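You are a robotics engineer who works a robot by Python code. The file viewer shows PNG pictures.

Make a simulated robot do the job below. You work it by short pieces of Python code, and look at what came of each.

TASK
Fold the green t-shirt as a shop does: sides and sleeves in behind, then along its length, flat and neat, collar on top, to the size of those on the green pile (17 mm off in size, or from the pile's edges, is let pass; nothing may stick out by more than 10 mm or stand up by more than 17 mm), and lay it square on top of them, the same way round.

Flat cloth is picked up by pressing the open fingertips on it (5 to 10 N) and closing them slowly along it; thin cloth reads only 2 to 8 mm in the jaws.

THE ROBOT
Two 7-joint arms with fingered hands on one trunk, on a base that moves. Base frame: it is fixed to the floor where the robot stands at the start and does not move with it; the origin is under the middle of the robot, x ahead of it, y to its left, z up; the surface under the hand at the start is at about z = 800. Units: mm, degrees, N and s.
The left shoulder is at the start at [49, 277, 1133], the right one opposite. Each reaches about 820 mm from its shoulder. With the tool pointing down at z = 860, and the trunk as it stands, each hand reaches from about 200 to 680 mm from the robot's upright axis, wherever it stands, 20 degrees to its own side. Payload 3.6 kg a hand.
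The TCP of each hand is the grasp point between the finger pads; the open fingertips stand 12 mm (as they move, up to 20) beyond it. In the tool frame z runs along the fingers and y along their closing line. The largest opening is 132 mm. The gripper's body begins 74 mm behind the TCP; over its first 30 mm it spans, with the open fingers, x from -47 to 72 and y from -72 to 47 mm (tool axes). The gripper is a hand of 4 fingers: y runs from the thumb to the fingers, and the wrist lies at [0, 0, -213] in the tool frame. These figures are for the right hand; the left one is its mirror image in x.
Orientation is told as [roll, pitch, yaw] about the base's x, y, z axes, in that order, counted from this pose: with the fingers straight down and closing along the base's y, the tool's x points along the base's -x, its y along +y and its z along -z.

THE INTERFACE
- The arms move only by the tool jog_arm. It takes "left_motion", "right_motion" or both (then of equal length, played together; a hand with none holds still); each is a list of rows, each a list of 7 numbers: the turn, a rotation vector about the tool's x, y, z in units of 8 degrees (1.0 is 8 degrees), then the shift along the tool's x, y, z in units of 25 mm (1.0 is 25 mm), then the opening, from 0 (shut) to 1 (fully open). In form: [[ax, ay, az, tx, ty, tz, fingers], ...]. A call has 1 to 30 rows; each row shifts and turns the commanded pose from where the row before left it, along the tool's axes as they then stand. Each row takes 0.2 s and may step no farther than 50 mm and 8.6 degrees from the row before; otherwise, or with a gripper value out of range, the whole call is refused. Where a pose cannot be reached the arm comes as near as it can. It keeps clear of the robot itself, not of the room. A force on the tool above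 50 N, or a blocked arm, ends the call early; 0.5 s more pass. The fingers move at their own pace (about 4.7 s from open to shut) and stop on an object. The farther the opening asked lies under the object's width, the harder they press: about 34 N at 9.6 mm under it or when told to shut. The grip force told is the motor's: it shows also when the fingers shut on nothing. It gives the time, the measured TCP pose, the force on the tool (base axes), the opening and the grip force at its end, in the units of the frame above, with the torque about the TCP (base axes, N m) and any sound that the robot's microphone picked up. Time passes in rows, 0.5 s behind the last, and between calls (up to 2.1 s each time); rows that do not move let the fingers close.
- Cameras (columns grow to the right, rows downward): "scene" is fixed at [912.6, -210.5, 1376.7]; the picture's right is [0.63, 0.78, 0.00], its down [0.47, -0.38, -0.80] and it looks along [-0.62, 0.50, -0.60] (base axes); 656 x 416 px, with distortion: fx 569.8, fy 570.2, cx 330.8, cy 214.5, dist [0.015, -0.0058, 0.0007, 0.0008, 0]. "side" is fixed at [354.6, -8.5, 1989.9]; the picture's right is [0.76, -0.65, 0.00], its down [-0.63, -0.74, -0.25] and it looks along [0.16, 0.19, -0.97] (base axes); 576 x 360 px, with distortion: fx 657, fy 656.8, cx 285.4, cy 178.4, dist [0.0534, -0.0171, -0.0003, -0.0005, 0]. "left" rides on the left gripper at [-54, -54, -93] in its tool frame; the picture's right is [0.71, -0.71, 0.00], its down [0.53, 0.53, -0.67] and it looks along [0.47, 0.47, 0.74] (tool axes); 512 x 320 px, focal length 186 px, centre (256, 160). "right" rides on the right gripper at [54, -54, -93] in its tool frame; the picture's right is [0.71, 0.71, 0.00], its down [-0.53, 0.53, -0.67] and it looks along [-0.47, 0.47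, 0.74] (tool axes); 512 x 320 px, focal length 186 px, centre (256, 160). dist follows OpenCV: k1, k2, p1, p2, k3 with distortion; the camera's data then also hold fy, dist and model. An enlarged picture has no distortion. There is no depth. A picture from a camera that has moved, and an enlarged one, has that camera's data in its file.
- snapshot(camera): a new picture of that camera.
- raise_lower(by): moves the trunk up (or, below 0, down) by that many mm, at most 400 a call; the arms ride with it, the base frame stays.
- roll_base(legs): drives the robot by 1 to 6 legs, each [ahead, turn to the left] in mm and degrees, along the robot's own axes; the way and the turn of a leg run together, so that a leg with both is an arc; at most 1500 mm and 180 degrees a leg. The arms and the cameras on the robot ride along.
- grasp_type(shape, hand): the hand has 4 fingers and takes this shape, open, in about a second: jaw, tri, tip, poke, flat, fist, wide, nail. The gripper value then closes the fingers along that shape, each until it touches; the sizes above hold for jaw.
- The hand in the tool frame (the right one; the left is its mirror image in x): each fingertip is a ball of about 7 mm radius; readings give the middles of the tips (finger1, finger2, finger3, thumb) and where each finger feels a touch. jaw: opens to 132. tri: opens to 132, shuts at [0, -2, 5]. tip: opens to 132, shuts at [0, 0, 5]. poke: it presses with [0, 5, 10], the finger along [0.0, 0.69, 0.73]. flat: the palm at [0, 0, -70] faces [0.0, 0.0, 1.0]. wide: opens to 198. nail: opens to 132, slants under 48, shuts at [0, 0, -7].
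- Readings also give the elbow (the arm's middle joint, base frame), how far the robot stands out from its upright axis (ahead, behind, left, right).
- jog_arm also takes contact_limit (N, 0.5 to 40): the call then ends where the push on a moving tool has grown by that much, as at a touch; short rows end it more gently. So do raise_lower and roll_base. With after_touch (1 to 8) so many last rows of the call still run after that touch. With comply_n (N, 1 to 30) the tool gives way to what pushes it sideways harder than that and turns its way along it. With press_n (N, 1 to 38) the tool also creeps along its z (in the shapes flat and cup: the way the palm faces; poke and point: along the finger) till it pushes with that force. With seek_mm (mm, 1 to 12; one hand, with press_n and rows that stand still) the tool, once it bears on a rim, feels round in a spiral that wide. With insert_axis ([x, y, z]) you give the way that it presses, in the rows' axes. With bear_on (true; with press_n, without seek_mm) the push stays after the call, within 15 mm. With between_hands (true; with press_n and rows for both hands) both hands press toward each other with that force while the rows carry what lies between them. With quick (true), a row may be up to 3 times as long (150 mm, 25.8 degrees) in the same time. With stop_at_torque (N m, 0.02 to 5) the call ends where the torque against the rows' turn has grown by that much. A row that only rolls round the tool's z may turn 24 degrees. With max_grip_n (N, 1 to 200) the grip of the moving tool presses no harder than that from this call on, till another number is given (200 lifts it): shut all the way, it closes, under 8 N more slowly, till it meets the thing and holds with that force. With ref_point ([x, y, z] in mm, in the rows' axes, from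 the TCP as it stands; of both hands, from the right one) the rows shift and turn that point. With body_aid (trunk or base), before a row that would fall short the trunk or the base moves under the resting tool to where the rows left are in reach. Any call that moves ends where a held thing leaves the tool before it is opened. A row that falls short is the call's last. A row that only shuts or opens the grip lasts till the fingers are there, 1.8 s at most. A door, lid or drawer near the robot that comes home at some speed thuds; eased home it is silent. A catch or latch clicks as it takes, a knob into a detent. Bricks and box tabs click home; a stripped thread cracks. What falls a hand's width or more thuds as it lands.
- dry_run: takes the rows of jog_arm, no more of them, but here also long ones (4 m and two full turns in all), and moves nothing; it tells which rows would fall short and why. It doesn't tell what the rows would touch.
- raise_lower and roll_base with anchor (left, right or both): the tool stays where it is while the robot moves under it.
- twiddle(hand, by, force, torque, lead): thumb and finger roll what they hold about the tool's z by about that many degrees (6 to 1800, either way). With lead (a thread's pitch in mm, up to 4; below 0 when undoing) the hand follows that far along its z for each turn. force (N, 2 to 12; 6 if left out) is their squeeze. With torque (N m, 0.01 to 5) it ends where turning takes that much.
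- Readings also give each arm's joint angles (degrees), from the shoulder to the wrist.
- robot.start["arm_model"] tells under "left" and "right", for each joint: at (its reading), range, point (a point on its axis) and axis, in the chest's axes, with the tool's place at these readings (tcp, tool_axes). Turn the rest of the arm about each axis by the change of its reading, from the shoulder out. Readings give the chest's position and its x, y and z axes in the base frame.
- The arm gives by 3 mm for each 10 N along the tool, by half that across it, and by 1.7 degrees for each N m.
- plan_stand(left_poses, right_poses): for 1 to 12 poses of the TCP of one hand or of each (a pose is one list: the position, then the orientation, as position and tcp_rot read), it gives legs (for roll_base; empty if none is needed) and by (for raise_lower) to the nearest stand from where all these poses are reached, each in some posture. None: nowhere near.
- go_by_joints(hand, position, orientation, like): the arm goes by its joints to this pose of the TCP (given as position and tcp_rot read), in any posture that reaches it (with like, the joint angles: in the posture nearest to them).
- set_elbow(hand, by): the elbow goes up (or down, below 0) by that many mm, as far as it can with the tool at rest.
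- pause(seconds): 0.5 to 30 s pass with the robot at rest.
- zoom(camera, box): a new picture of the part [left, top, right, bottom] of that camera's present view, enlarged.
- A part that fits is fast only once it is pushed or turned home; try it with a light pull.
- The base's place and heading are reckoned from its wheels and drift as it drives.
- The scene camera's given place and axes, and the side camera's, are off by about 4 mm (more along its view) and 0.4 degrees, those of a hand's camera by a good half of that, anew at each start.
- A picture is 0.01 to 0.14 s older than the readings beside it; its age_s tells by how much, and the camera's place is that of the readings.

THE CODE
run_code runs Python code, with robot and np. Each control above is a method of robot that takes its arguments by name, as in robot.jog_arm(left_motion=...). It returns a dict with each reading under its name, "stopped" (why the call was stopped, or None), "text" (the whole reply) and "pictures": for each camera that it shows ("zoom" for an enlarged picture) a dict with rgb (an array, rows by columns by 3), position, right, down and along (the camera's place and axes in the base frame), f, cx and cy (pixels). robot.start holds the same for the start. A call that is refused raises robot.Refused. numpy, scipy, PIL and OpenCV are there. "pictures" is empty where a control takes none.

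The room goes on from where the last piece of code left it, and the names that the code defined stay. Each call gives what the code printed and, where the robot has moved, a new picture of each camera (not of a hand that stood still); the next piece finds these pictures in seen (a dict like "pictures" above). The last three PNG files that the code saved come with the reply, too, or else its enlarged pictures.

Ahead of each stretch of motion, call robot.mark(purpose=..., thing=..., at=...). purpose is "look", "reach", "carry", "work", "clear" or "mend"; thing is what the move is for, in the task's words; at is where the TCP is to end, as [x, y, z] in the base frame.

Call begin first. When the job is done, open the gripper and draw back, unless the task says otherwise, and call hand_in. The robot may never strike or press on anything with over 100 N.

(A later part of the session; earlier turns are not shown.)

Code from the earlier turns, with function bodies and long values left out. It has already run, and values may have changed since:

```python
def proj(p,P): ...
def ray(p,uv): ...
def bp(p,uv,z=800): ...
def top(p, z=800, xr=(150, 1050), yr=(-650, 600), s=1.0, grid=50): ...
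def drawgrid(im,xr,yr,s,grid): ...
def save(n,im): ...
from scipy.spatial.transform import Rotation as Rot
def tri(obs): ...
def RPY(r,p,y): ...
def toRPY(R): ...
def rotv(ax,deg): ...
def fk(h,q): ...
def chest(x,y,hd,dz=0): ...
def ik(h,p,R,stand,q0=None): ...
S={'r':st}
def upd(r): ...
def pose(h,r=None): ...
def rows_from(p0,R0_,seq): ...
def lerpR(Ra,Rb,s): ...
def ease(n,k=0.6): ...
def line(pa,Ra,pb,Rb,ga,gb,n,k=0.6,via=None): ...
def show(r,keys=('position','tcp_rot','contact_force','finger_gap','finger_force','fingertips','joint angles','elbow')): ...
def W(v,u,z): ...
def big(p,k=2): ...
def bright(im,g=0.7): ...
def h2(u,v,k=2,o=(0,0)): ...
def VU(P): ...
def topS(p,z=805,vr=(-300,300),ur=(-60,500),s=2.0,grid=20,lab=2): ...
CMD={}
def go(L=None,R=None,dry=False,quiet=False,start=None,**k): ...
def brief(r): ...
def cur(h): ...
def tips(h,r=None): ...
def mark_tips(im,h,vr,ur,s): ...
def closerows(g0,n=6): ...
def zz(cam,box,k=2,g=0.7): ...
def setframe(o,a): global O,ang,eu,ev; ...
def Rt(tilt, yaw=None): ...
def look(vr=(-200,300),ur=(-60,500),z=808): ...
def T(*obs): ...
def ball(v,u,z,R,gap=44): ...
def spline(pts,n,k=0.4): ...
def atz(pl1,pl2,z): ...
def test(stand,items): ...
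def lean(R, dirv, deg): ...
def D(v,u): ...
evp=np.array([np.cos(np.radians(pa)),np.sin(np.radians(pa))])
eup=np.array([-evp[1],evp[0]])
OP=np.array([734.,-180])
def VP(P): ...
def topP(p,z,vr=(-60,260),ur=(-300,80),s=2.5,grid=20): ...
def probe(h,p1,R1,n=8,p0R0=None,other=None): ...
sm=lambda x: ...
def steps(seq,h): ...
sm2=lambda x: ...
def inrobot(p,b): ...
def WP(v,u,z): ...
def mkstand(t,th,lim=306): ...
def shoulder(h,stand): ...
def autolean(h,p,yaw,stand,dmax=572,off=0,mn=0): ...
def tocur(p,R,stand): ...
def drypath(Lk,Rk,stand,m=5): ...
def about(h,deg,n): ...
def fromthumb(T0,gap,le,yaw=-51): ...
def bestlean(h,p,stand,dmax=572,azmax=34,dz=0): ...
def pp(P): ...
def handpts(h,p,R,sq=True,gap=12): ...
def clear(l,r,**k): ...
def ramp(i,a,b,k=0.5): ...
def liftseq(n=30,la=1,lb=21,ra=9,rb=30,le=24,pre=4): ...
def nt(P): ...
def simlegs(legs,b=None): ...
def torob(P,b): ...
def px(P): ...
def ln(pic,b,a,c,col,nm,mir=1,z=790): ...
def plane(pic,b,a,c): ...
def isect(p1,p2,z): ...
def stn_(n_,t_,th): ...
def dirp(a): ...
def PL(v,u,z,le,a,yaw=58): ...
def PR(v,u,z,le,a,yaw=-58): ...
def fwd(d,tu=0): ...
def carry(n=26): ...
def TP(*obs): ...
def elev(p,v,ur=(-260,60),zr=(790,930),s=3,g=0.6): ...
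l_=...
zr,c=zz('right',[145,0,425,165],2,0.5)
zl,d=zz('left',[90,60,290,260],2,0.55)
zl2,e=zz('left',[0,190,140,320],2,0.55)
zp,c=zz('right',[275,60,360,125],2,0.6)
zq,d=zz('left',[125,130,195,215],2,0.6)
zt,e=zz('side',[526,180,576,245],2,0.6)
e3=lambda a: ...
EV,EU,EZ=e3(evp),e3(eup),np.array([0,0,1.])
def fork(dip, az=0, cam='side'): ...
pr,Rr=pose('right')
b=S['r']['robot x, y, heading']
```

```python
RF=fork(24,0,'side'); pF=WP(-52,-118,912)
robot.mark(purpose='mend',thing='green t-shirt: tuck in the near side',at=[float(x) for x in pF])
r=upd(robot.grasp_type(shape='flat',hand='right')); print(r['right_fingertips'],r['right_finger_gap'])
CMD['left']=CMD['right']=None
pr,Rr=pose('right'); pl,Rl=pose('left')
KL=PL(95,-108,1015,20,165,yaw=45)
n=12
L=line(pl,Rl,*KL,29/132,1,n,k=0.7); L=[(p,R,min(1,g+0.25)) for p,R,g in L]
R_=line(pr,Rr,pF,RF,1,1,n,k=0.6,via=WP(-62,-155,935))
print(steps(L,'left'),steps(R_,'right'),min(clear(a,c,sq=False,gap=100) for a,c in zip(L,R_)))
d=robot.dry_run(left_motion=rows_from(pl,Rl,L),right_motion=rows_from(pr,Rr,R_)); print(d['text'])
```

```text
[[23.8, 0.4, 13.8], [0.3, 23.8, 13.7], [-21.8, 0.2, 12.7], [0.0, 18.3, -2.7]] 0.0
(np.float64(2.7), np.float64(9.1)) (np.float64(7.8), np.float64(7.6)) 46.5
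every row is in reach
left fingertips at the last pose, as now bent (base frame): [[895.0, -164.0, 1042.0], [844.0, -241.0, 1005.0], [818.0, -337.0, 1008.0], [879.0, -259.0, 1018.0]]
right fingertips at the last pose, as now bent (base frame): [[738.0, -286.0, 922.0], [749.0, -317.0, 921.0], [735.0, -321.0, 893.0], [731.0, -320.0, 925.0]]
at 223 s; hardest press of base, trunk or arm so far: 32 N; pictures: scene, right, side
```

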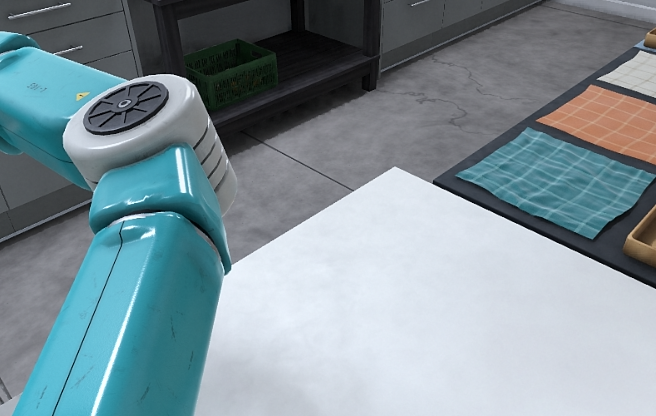

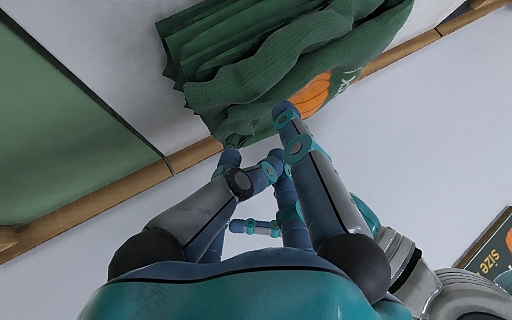

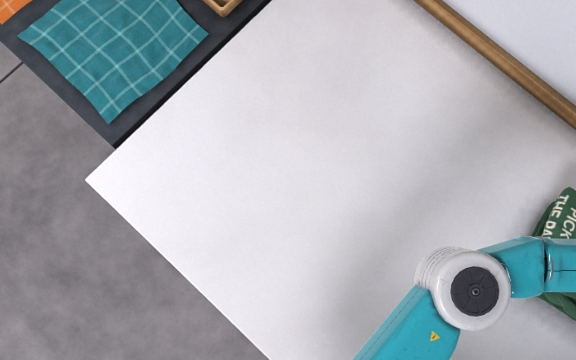

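```python
RF=fork(28,0,'side'); pF=WP(-28,-118,950)
robot.mark(purpose='mend',thing='green t-shirt: tuck in the near side',at=[float(x) for x in pF])
r=upd(robot.grasp_type(shape='jaw',hand='right')); print(r['right_fingertips'],r['right_finger_gap'])
CMD['left']=CMD['right']=None
pr,Rr=pose('right'); pl,Rl=pose('left')
gF=100/132
L=line(pl,Rl,*KL,29/132,1,n,k=0.7); L=[(p,R,min(1,g+0.25)) for p,R,g in L]
R_=line(pr,Rr,pF,RF,1,gF,n,k=0.6,via=WP(-45,-155,955))
def lowtips(p,R,gap):
    rr=gap/2+7; T_=p+np.array([[rr,0,5],[0,rr,5],[-rr,0,5],[0,-rr,5]])@R.T; return [(VP(t)[0].round().tolist(),int(t[2])) for t in T_]
for p,R,g in R_[::3]+[R_[-1]]: print(lowtips(p,R,g*132))
print(steps(L,'left'),steps(R_,'right'),min(clear(a,c,sq=False,gap=110) for a,c in zip(L,R_)))
d=robot.dry_run(left_motion=rows_from(pl,Rl,L),right_motion=rows_from(pr,Rr,R_)); print(d['text'][:100])
```

```text
[[70.6, -0.2, 6.1], [0.2, 71.0, 6.7], [-70.2, -0.4, 6.6], [-0.3, -68.7, 6.8]] 131.5
[([-61.0, -111.0], 928), ([15.0, -152.0], 983), ([9.0, -238.0], 928), ([-67.0, -198.0], 873)]
[([-50.0, -98.0], 949), ([10.0, -160.0], 993), ([-12.0, -228.0], 927), ([-72.0, -165.0], 884)]
[([-30.0, -86.0], 971), ([3.0, -165.0], 995), ([-34.0, -202.0], 922), ([-66.0, -123.0], 898)]
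[([-12.0, -79.0], 981), ([-3.0, -162.0], 987), ([-42.0, -172.0], 915), ([-51.0, -89.0], 908)]
[([-5.0, -78.0], 983), ([-5.0, -158.0], 983), ([-42.0, -158.0], 912), ([-42.0, -78.0], 912)]
(np.float64(2.7), np.float64(9.1)) (np.float64(7.8), np.float64(7.1)) 6.9
every row is in reach
left fingertips at the last pose, as now bent (base frame): [[895.0, -164.0, 1
at 224 s; hardest press of base, trunk or arm so far: 32 N; pictures: scene, right, side
```

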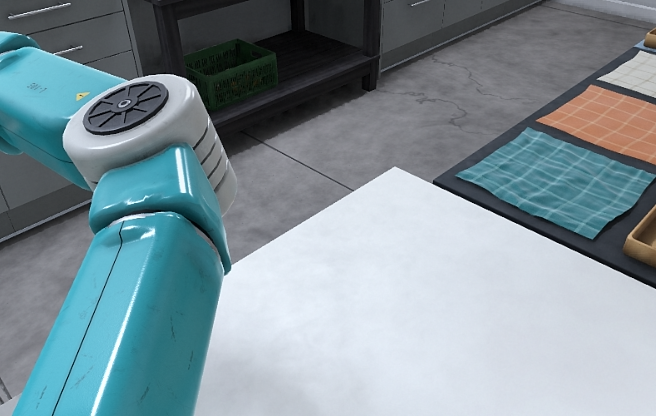

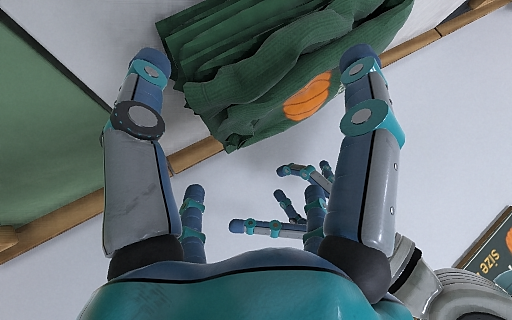

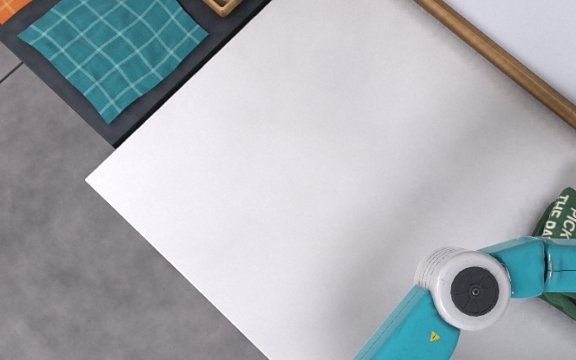

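```python
KL=PL(102,-108,1032,20,165,yaw=45); pF=WP(-30,-118,942)
L=line(pl,Rl,*KL,29/132,1,n,k=0.7); L=[(p,R,min(1,g+0.2)) for p,R,g in L]
R_=line(pr,Rr,pF,RF,1,gF,n,k=0.6,via=WP(-48,-155,948))
print(steps(L,'left'),steps(R_,'right'),min(clear(a,c,sq=False,gap=110) for a,c in zip(L,R_)))
d=robot.dry_run(left_motion=rows_from(pl,Rl,L),right_motion=rows_from(pr,Rr,R_)); print(d['text'][:40])
if d['text'].startswith('every row'):
    r=go(L,R_)
    l_=robot.snapshot(camera='left')['pictures']['left']; r_=robot.snapshot(camera='right')['pictures']['right']
    save('a.png',np.vstack([bright(big(l_,2),0.6),bright(big(r_,2),0.6)]))
    print([(VP(t)[0].tolist(),round(t[2],1)) for t in tips('right')])
    zl,d_=zz('left',[130,10,380,220],2,0.55)
    save('b.png',topP(zl,868,(-60,220),(-250,50),3.2,20))
```

```text
(np.float64(2.7), np.float64(9.9)) (np.float64(7.8), np.float64(7.0)) 27.5
every row is in reach
left fingertips at
t 226.3 stopped None base [208.7, -423.8, 1.0] chest z 1114.4
left [866.7, -247.9, 1032.4] vu [ 306.6 -229.1] [-17.5, -10.1, 66.1] F [-0.1, -0.2, -0.8] gap 132.0 grip 0.0 q [103.7, 35.2, -85.9, 54.3, -86.2, 77.3, 14.4]
right [745.2, -301.5, 941.9] vu [ 181.7 -274.1] [53.0, 38.7, -95.8] F [0.7, 0.2, 0.0] gap 96.5 grip 0.0 q [67.2, 6.6, -61.5, 91.0, 4.7, -79.3, 113.5]
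{'hardest press of base, trunk or arm so far': '32 N', 'stops so far': 1}
[([-5.9, -77.7], np.float64(975.4)), ([-7.0, -157.3], np.float64(974.3)), ([-43.6, -157.8], np.float64(905.4)), ([-43.5, -78.4], np.float64(904.9))]
at 226 s; hardest press of base, trunk or arm so far: 32 N; pictures: scene, right, left, side, a.png, b.png
```

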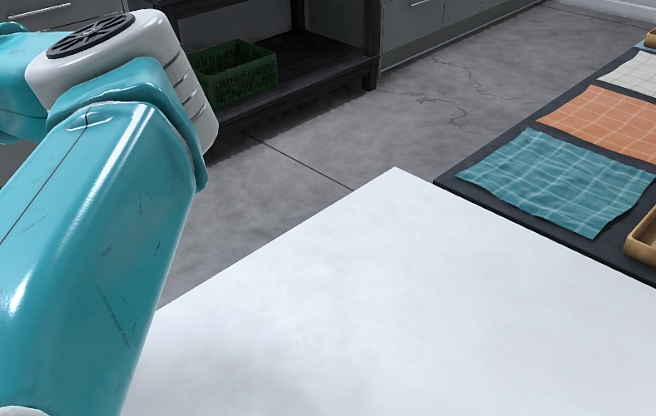

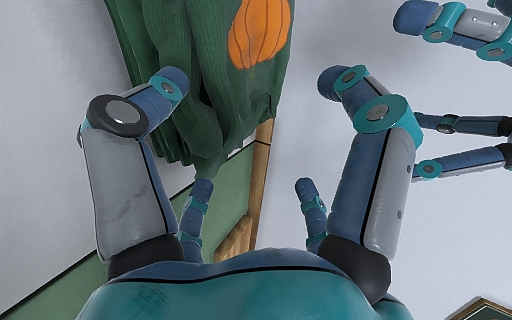

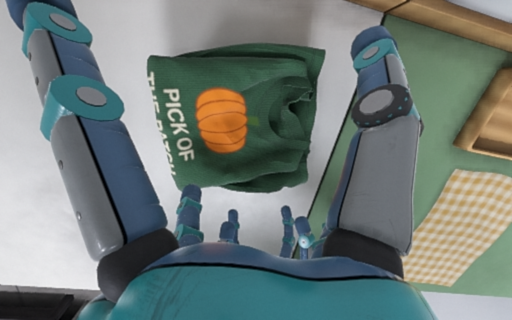

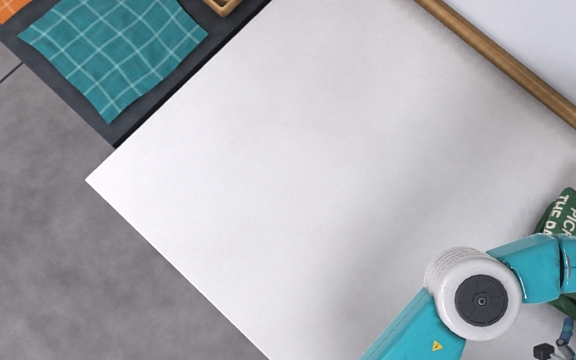

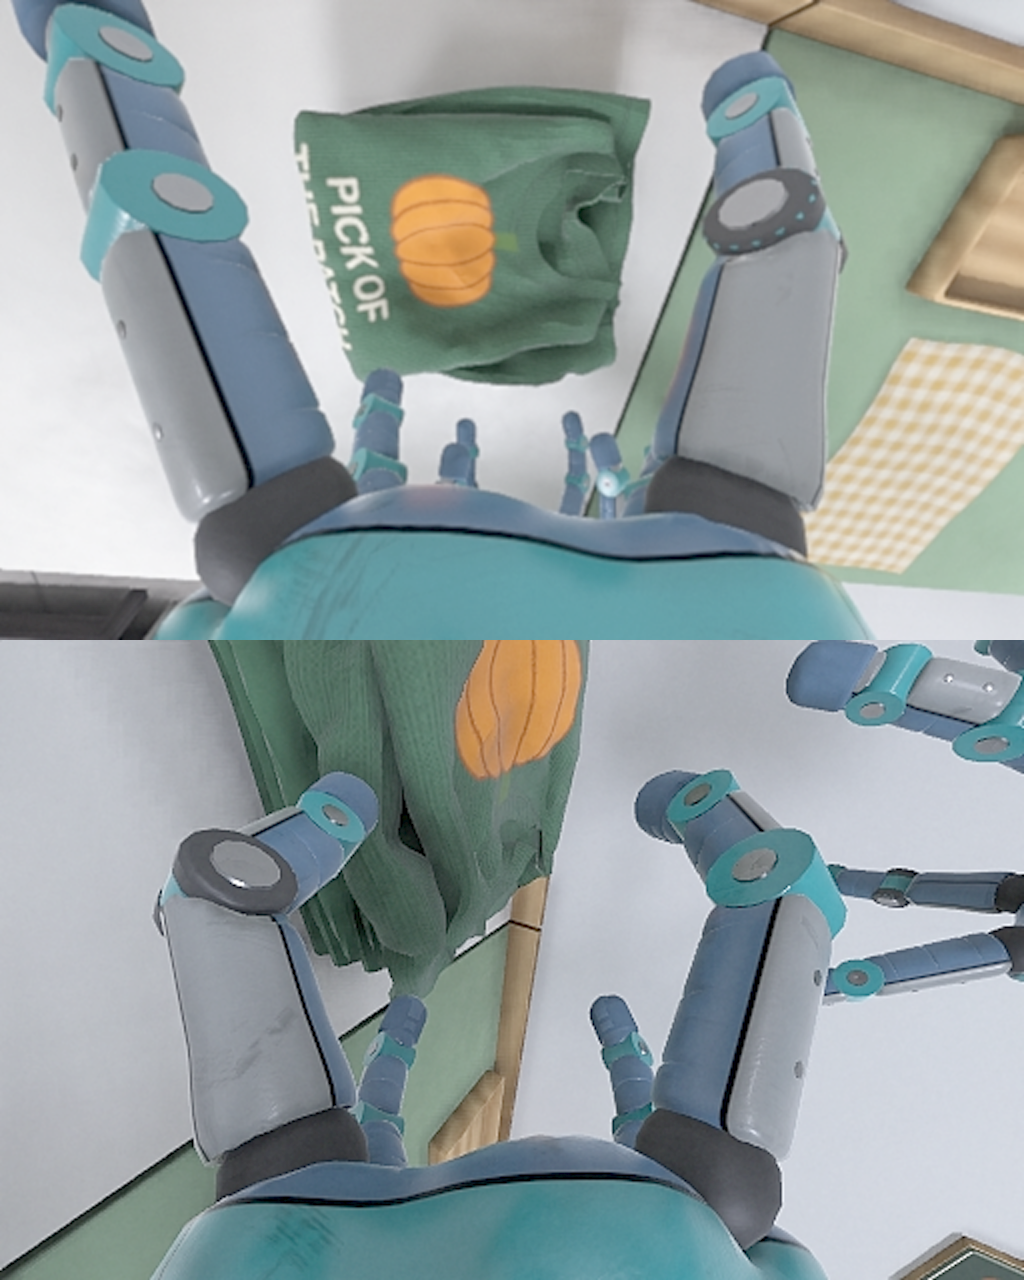

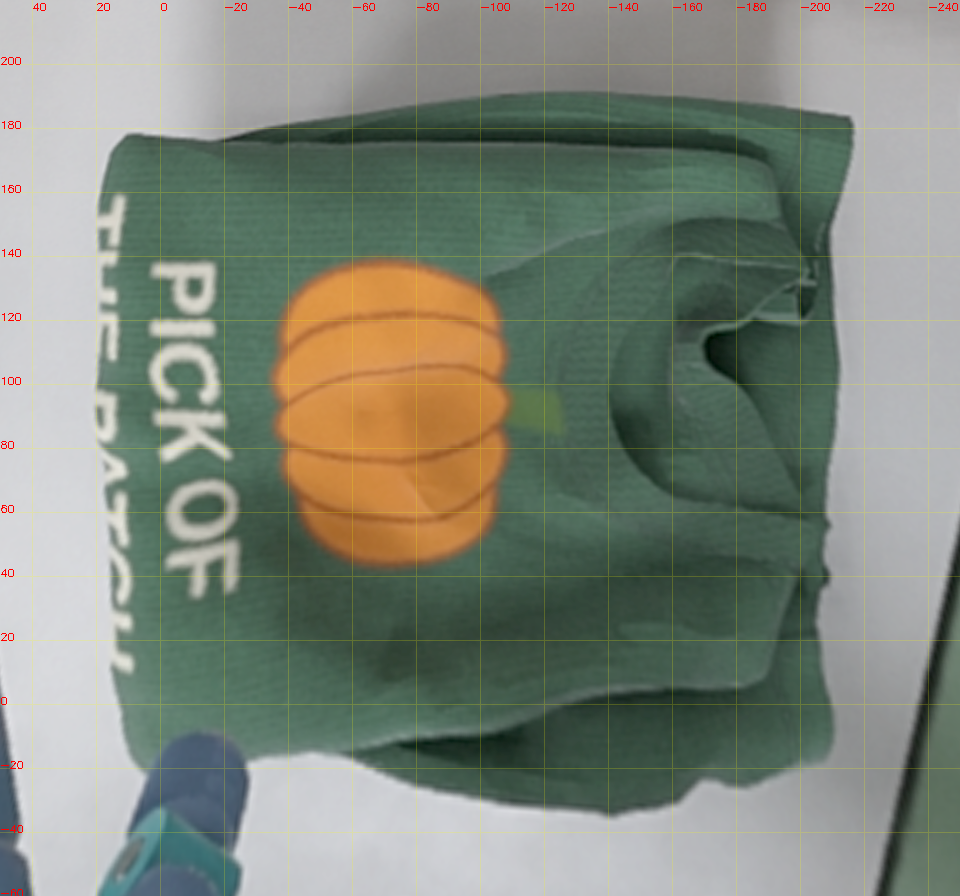

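```python
CMD['left']=CMD['right']=None
pr,Rr=pose('right'); tl=np.array(S['r']['right_fingertips']); mid=(tl[2]+tl[3])/2; print(mid)
def FK(v,u,z,dip): R=fork(dip,0,'side'); return (WP(v,u,z)-R@mid,R,gF)
def fseq(keys,n,k=0.5):
    K=np.array(keys,float); d=np.r_[0,np.cumsum(np.linalg.norm(np.diff(K[:,:3],axis=0),axis=1))]; d/=d[-1]
    from scipy.interpolate import PchipInterpolator
    return [FK(*x) for x in PchipInterpolator(d,K)(ease(n,k))]
R_=fseq([(-43.5,-118,905,28),(-32,-135,889,28),(-16,-138,876,28),(0,-138,867,30),(16,-138,867,37)],18)
print(steps(R_,'right'))
d=robot.dry_run(right_motion=rows_from(pr,Rr,R_)); print(d['text'][:40])
def view(z=868):
    global l_,r_,zl,zr
    zl,_=zz('left',[130,10,380,220],2,0.55); r_=robot.snapshot(camera='right')['pictures']['right']
    save('a.png',topP(zl,z,(-60,220),(-250,50),3.2,20)); zr,c=zz('right',[70,0,350,230],2,0.5); save('b.png',c)
if d['text'].startswith('every row'):
    robot.mark(purpose='mend',thing='green t-shirt: tuck in the near side',at=[float(x) for x in R_[-1][0]])
    r=go(None,R_); print([(VP(t)[0].tolist(),round(t[2],1)) for t in tips('right')]); view()
```

```text
[-27.35 -27.5    5.3 ]
(np.float64(1.8), np.float64(6.2))
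every row is in reach
right fingertips a
t 230.1 stopped None base [208.7, -423.8, 1.0] chest z 1115.4
left [866.7, -248.2, 1032.4] vu [ 306.6 -229.4] [-17.5, -10.1, 66.1] F [0.3, -0.2, -0.2] gap 132.0 grip 0.0 q [103.6, 35.1, -85.9, 54.4, -86.2, 77.1, 14.6]
right [812.7, -298.5, 901.9] vu [ 249.2 -275.8] [43.1, 34.4, -101.5] F [-0.1, -0.1, 0.3] gap 99.8 grip 0.0 q [71.4, 2.9, -58.4, 68.1, 16.6, -66.1, 104.9]
{'hardest press of base, trunk or arm so far': '32 N', 'stops so far': 1}
[([63.5, -97.3], np.float64(931.2)), ([63.3, -178.2], np.float64(930.5)), ([14.1, -178.4], np.float64(866.8)), ([14.4, -98.1], np.float64(867.2))]
at 230 s; hardest press of base, trunk or arm so far: 32 N; pictures: scene, right, side, a.png, b.png
```

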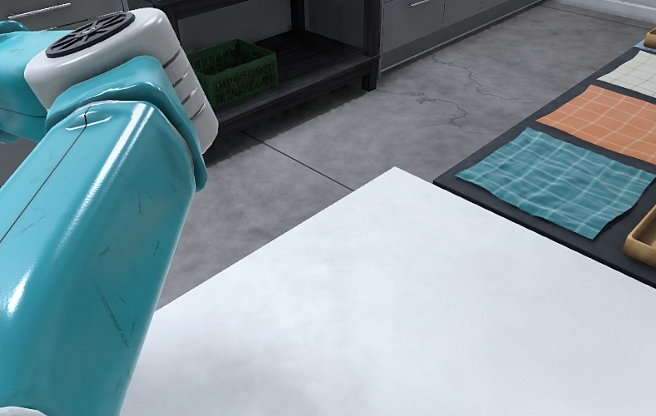

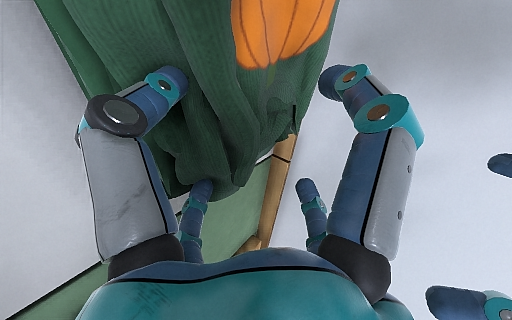

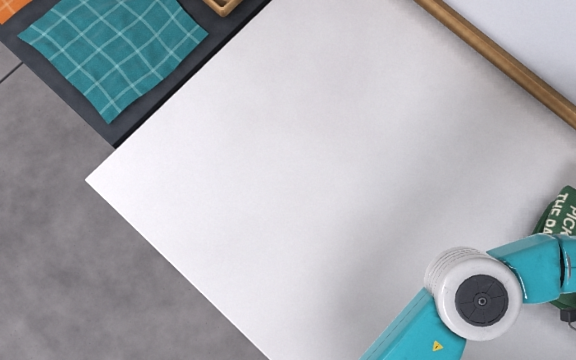

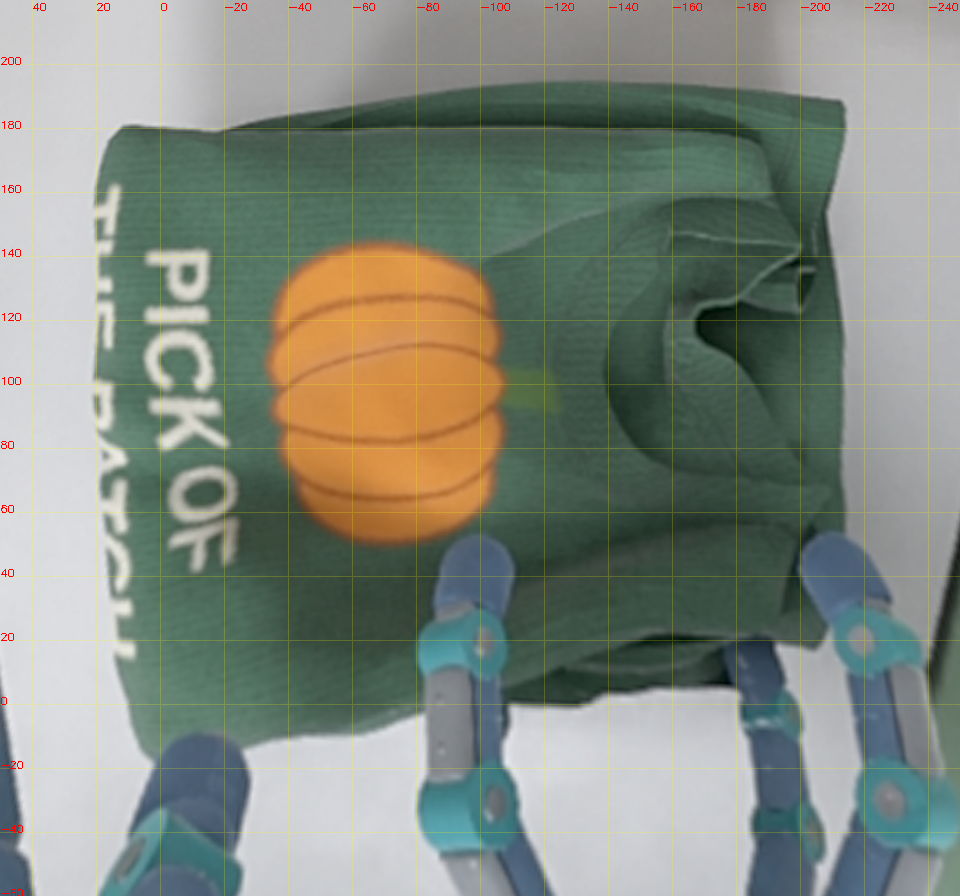

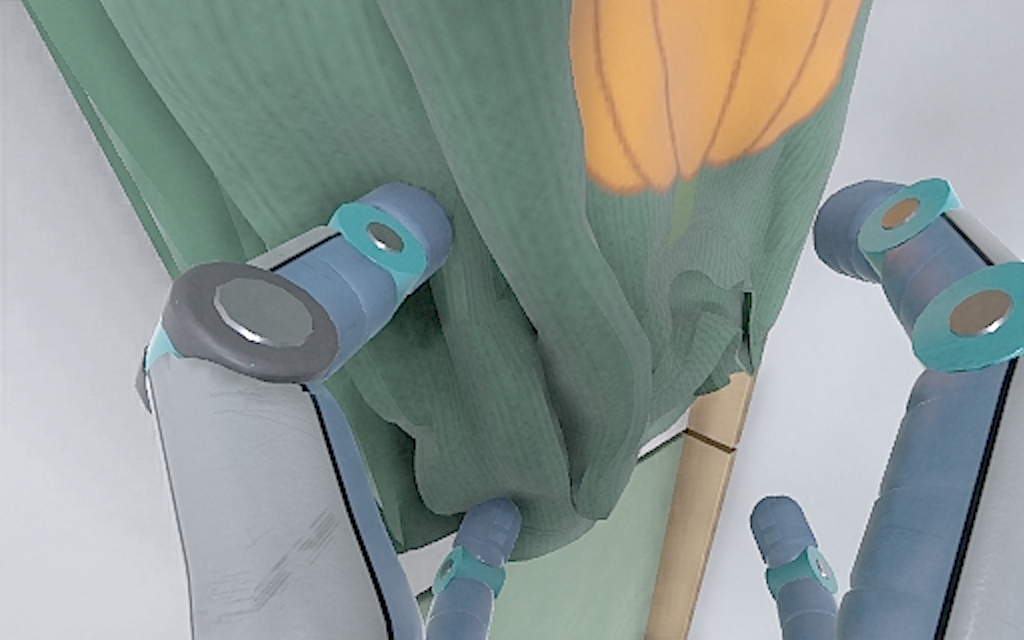

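```python
z1,c=zz('right',[160,100,320,220],2,0.45); z2,d=zz('right',[60,0,260,130],2,0.5); save('a.png',np.vstack([d,c]))
z3,e=zz('left',[190,130,340,215],2,0.45); save('b.png',e)
z4,f=zz('side',[506,250,576,330],2,0.55); save('c.png',f)
print(VP(r_['position']),r_['position'][2],VP(zl['position']),zl['position'][2])
```

```text
[[-38.9 -62.7]] 957.0 [[143.6 -99.5]] 1145.0
at 230 s; hardest press of base, trunk or arm so far: 32 N; pictures: a.png, b.png, c.png
```

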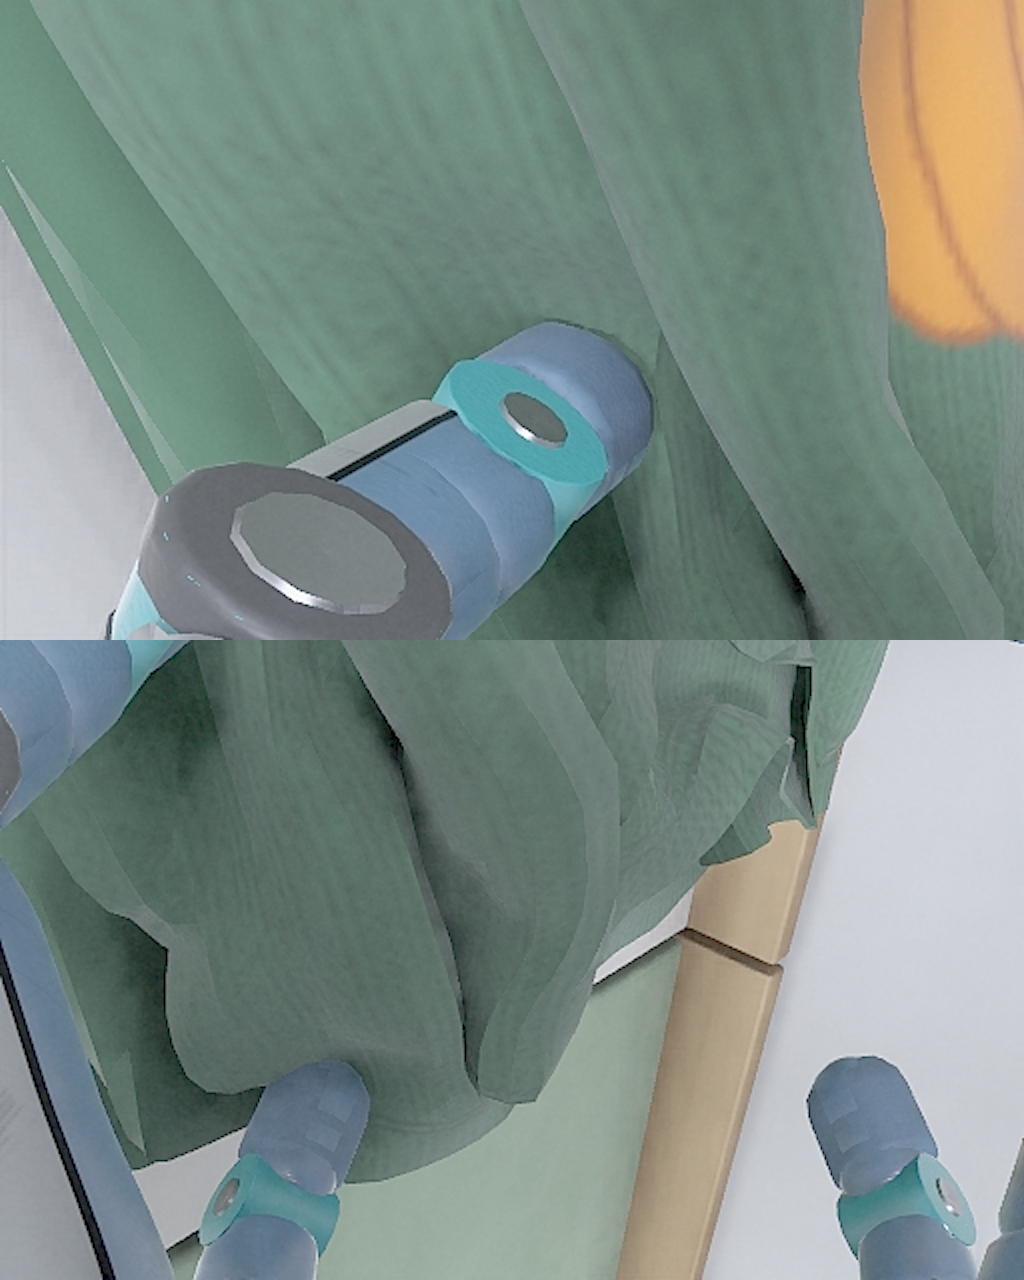

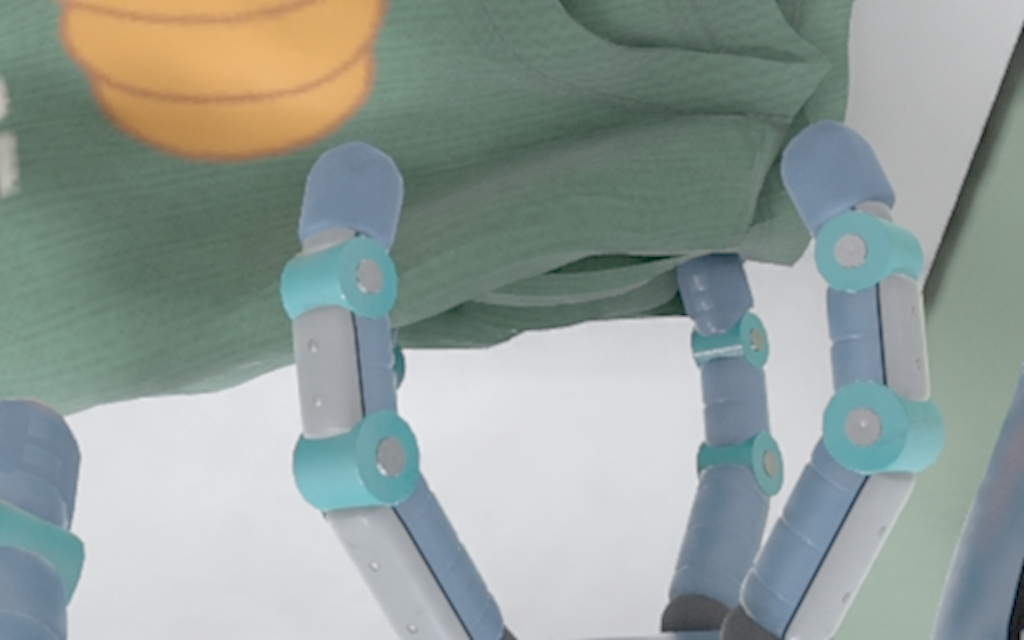

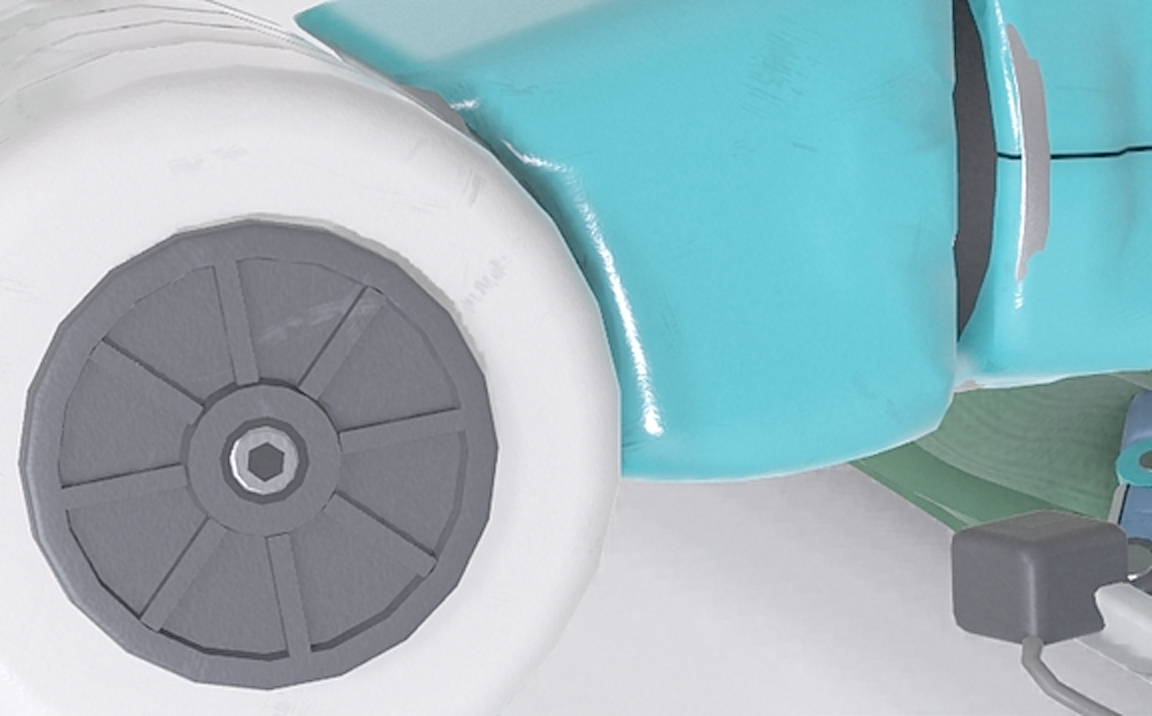

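```python
def onv(pic,uv,v):
    o=np.array(pic['position'],float); P=np.ravel(bp(pic,h2(*uv),o[2]-100)); d=P-o
    t=(v-(o[:2]-OP)@evp)/(d[:2]@evp); X=o+t*d; return round(float(VP(X)[0][1])),round(float(X[2]))
print('corner',TP((z1,(535,458)),(z3,(742,250))),TP((z1,(480,445)),(z3,(742,250))))
for nm,pic,uv in (('slit a',z2,(520,5)),('slit b',z2,(660,335)),('slit c',z1,(402,105)),('slit d',z1,(440,280)),('slit e',z1,(468,430)),('top a',z2,(860,80)),('top c',z1,(610,120)),('hem end top',z1,(510,465)),('dent',z1,(240,100))):
    print(nm,[(v,onv(pic,uv,v)) for v in (10,20,30,40)])
```

```text
corner ([33.4, -182.6], 890.5, [(0.1, 9.2), (-4.6, -4.4)]) ([30.4, -184.6], 881.6, [(0.2, 12.6), (-6.3, -5.9)])
slit a [(10, (-65, 878)), (20, (-65, 862)), (30, (-66, 846)), (40, (-66, 830))]
slit b [(10, (-86, 886)), (20, (-90, 872)), (30, (-95, 857)), (40, (-99, 843))]
slit c [(10, (-105, 900)), (20, (-113, 888)), (30, (-122, 876)), (40, (-130, 865))]
slit d [(10, (-123, 901)), (20, (-135, 890)), (30, (-147, 879)), (40, (-159, 867))]
slit e [(10, (-143, 903)), (20, (-159, 892)), (30, (-176, 880)), (40, (-192, 869))]
top a [(10, (-68, 911)), (20, (-69, 902)), (30, (-70, 892)), (40, (-71, 883))]
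top c [(10, (-98, 921)), (20, (-106, 914)), (30, (-113, 907)), (40, (-120, 899))]
hem end top [(10, (-144, 908)), (20, (-161, 899)), (30, (-178, 889)), (40, (-195, 879))]
dent [(10, (-112, 876)), (20, (-122, 859)), (30, (-133, 842)), (40, (-143, 826))]
at 230 s; hardest press of base, trunk or arm so far: 32 N; pictures: none, as the robot has not moved
```

```python
CMD['left']=CMD['right']=None
pr,Rr=pose('right'); tl=np.array(S['r']['right_fingertips']); mid=(tl[2]+tl[3])/2
R_=fseq([(14.3,-138,867,37),(8,-138,874,35),(13,-138,881,34),(30,-138,879,36),(43,-138,872,40),(49,-138,868,42)],18)
print(steps(R_,'right'))
d=robot.dry_run(right_motion=rows_from(pr,Rr,R_)); print(d['text'][:40])
w=R_[-1][0]-213*R_[-1][1][:,2]-shoulder('right',b); print(np.linalg.norm(w),np.degrees(np.arctan2(w[1],w[0]))-b[2]); print(ik('right',*R_[-1][:2],b,S['r']['right_joint angles']))
if d['text'].startswith('every row'):
    robot.mark(purpose='mend',thing='green t-shirt: tuck in the near side',at=[float(x) for x in R_[-1][0]])
    r=go(None,R_); print([(VP(t)[0].tolist(),round(t[2],1)) for t in tips('right')]); view()
```

```text
(np.float64(1.1), np.float64(4.8))
every row is in reach
right fingertips a
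572.8332488705279 38.42798471627775
(array([ 78.06907111,  -3.88504347, -54.74070732,  47.6951918 ,
        24.83232994, -59.19149421,  95.9007842 ]), np.float64(0.0021343318890190005), array([ 538.77771427, -579.58694783, 1040.6809386 ]))
t 234.5 stopped None base [208.7, -423.8, 1.0] chest z 1115.4
left [866.6, -248.1, 1032.4] vu [ 306.5 -229.3] [-17.5, -10.1, 66.1] F [-0.3, 0.0, -0.6] gap 132.0 grip 0.0 q [103.6, 35.1, -85.9, 54.4, -86.2, 77.2, 14.6]
right [848.5, -285.9, 900.7] vu [ 285.8 -265.7] [38.5, 31.4, -104.4] F [-0.7, -0.3, 1.1] gap 99.8 grip 0.0 q [78.4, -4.0, -54.1, 47.1, 24.4, -59.5, 95.4]
{'hardest press of base, trunk or arm so far': '32 N', 'stops so far': 1}
[([104.1, -97.4], np.float64(927.1)), ([103.3, -178.3], np.float64(927.1)), ([48.8, -178.6], np.float64(867.8)), ([49.7, -98.3], np.float64(867.5))]
at 235 s; hardest press of base, trunk or arm so far: 32 N; pictures: scene, right, side, a.png, b.png
```

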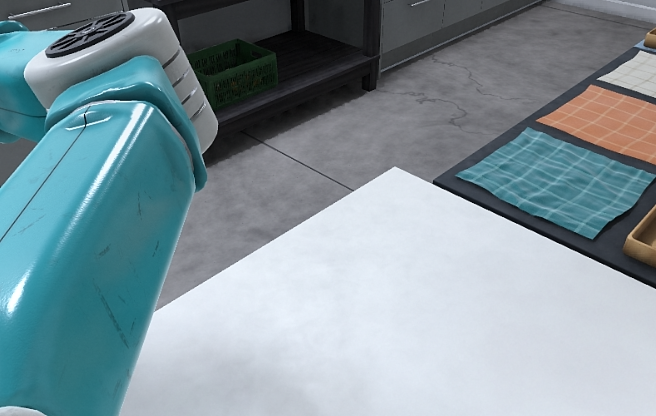

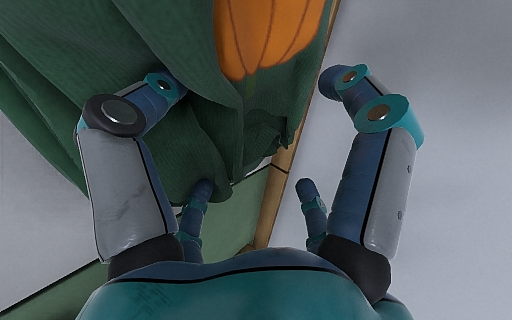

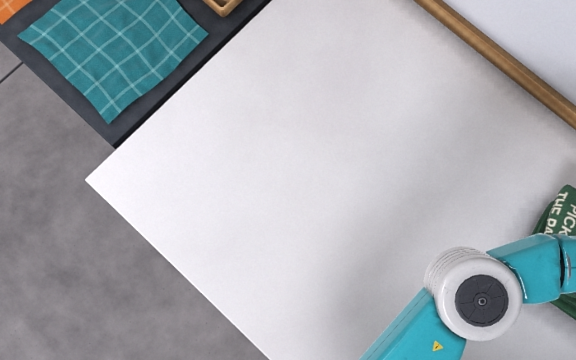

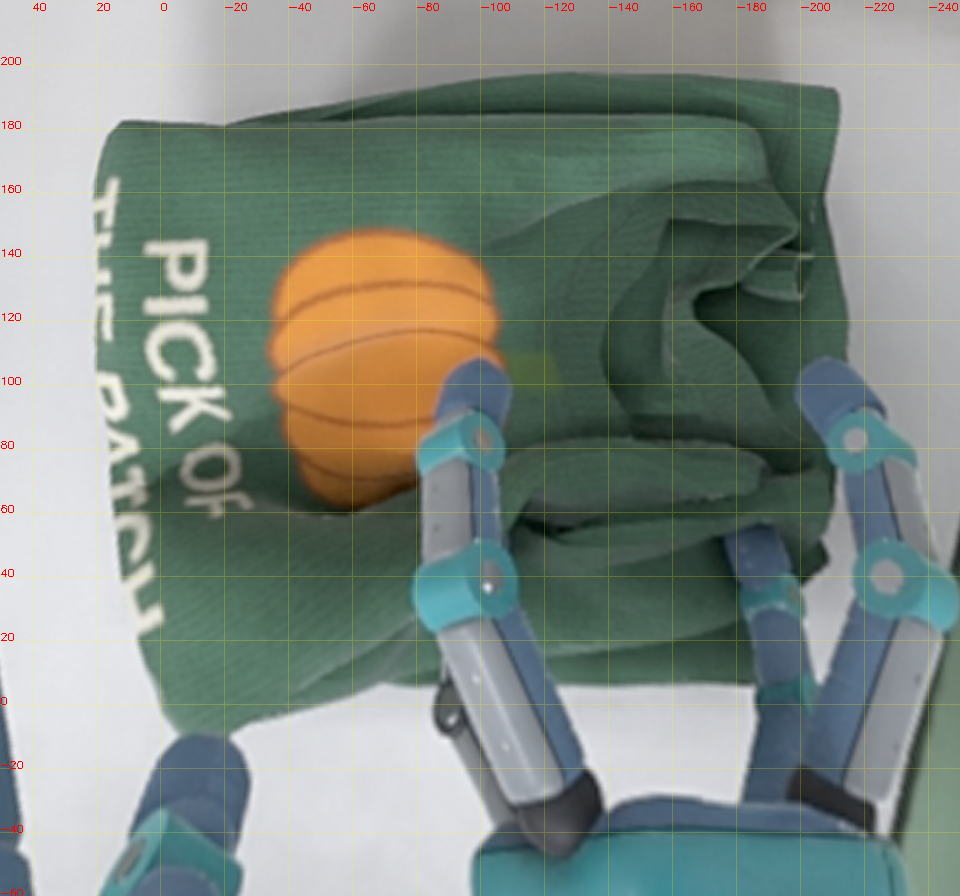

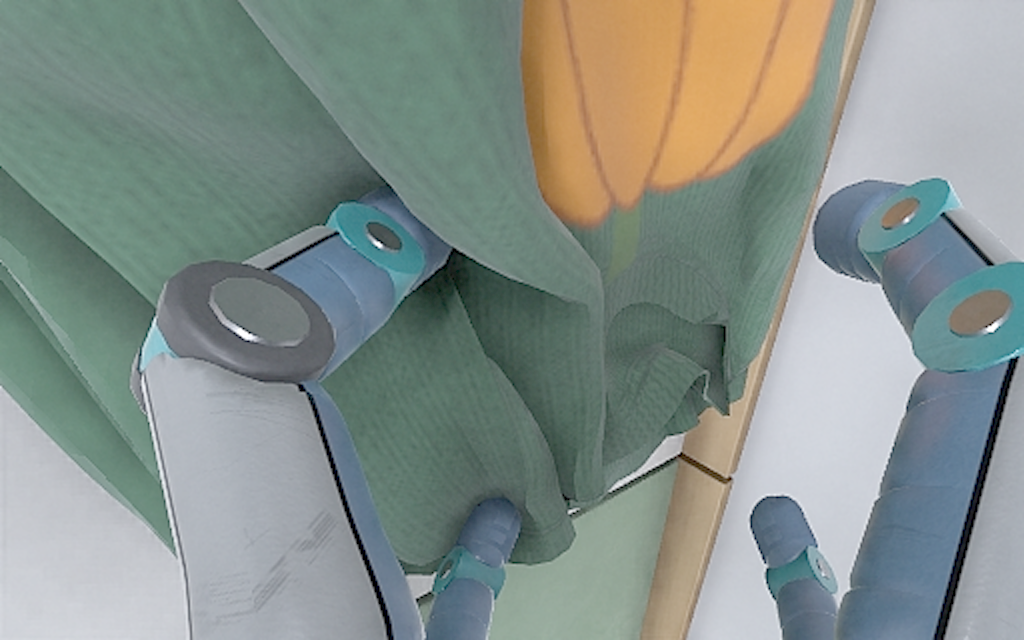

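```python
z1,c=zz('right',[160,110,310,220],2,0.42); save('a.png',c)
z3,e=zz('left',[215,105,335,200],2,0.42); save('b.png',e)
```

```text
at 235 s; hardest press of base, trunk or arm so far: 32 N; pictures: a.png, b.png
```

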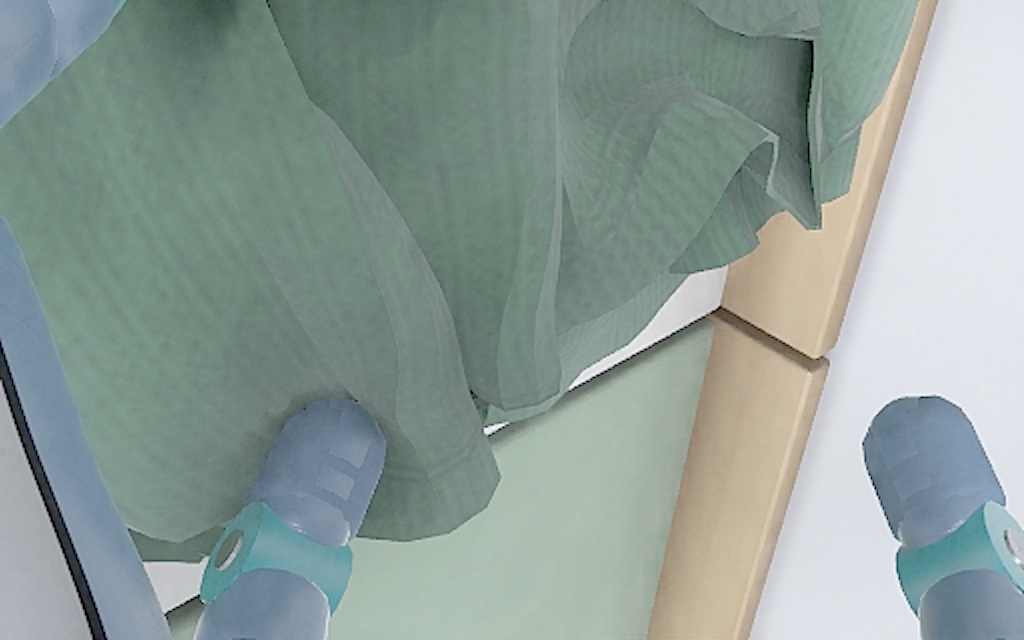

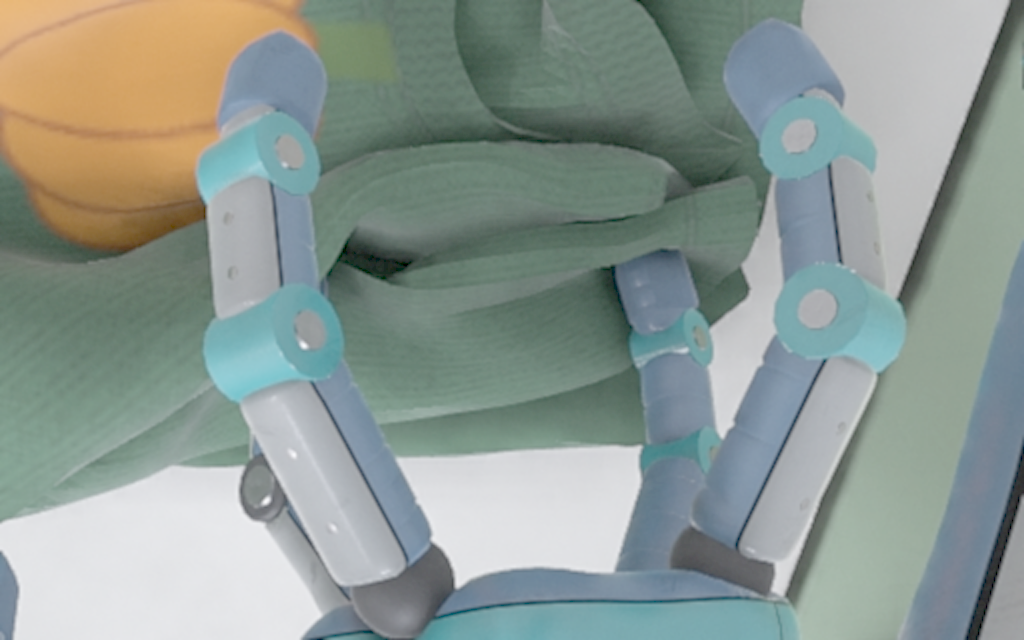

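```python
CMD['left']=CMD['right']=None
pr,Rr=pose('right'); tl=np.array(S['r']['right_fingertips']); mid=(tl[2]+tl[3])/2
R_=fseq([(49.2,-138.4,867.5,42),(48,-138.4,864.8,42),(42,-138.4,864.5,42),(33,-138.4,864.2,42)],9)
print(steps(R_,'right'))
robot.mark(purpose='mend',thing='green t-shirt: draw the lower half square',at=[float(x) for x in R_[-1][0]])
r=go(None,R_); print([(VP(t)[0].tolist(),round(t[2],1)) for t in tips('right')]); view()
```

```text
(np.float64(0.5), np.float64(2.8))
t 236.7 stopped None base [208.7, -423.8, 1.0] chest z 1115.1
left [866.7, -248.3, 1032.5] vu [ 306.6 -229.5] [-17.5, -10.1, 66.1] F [0.1, -0.1, -0.8] gap 132.0 grip 0.1 q [103.6, 35.2, -85.9, 54.4, -86.2, 77.2, 14.6]
right [833.3, -291.2, 896.4] vu [ 270.3 -269.9] [37.8, 31.6, -104.2] F [0.9, 0.1, 0.8] gap 100.1 grip 0.1 q [76.1, -1.0, -56.1, 55.0, 24.5, -62.5, 98.1]
{'hardest press of base, trunk or arm so far': '32 N', 'stops so far': 1}
[([87.8, -97.2], np.float64(922.9)), ([87.8, -178.1], np.float64(922.2)), ([33.4, -178.1], np.float64(862.7)), ([33.0, -98.2], np.float64(863.7))]
at 237 s; hardest press of base, trunk or arm so far: 32 N; pictures: scene, right, side, a.png, b.png
```

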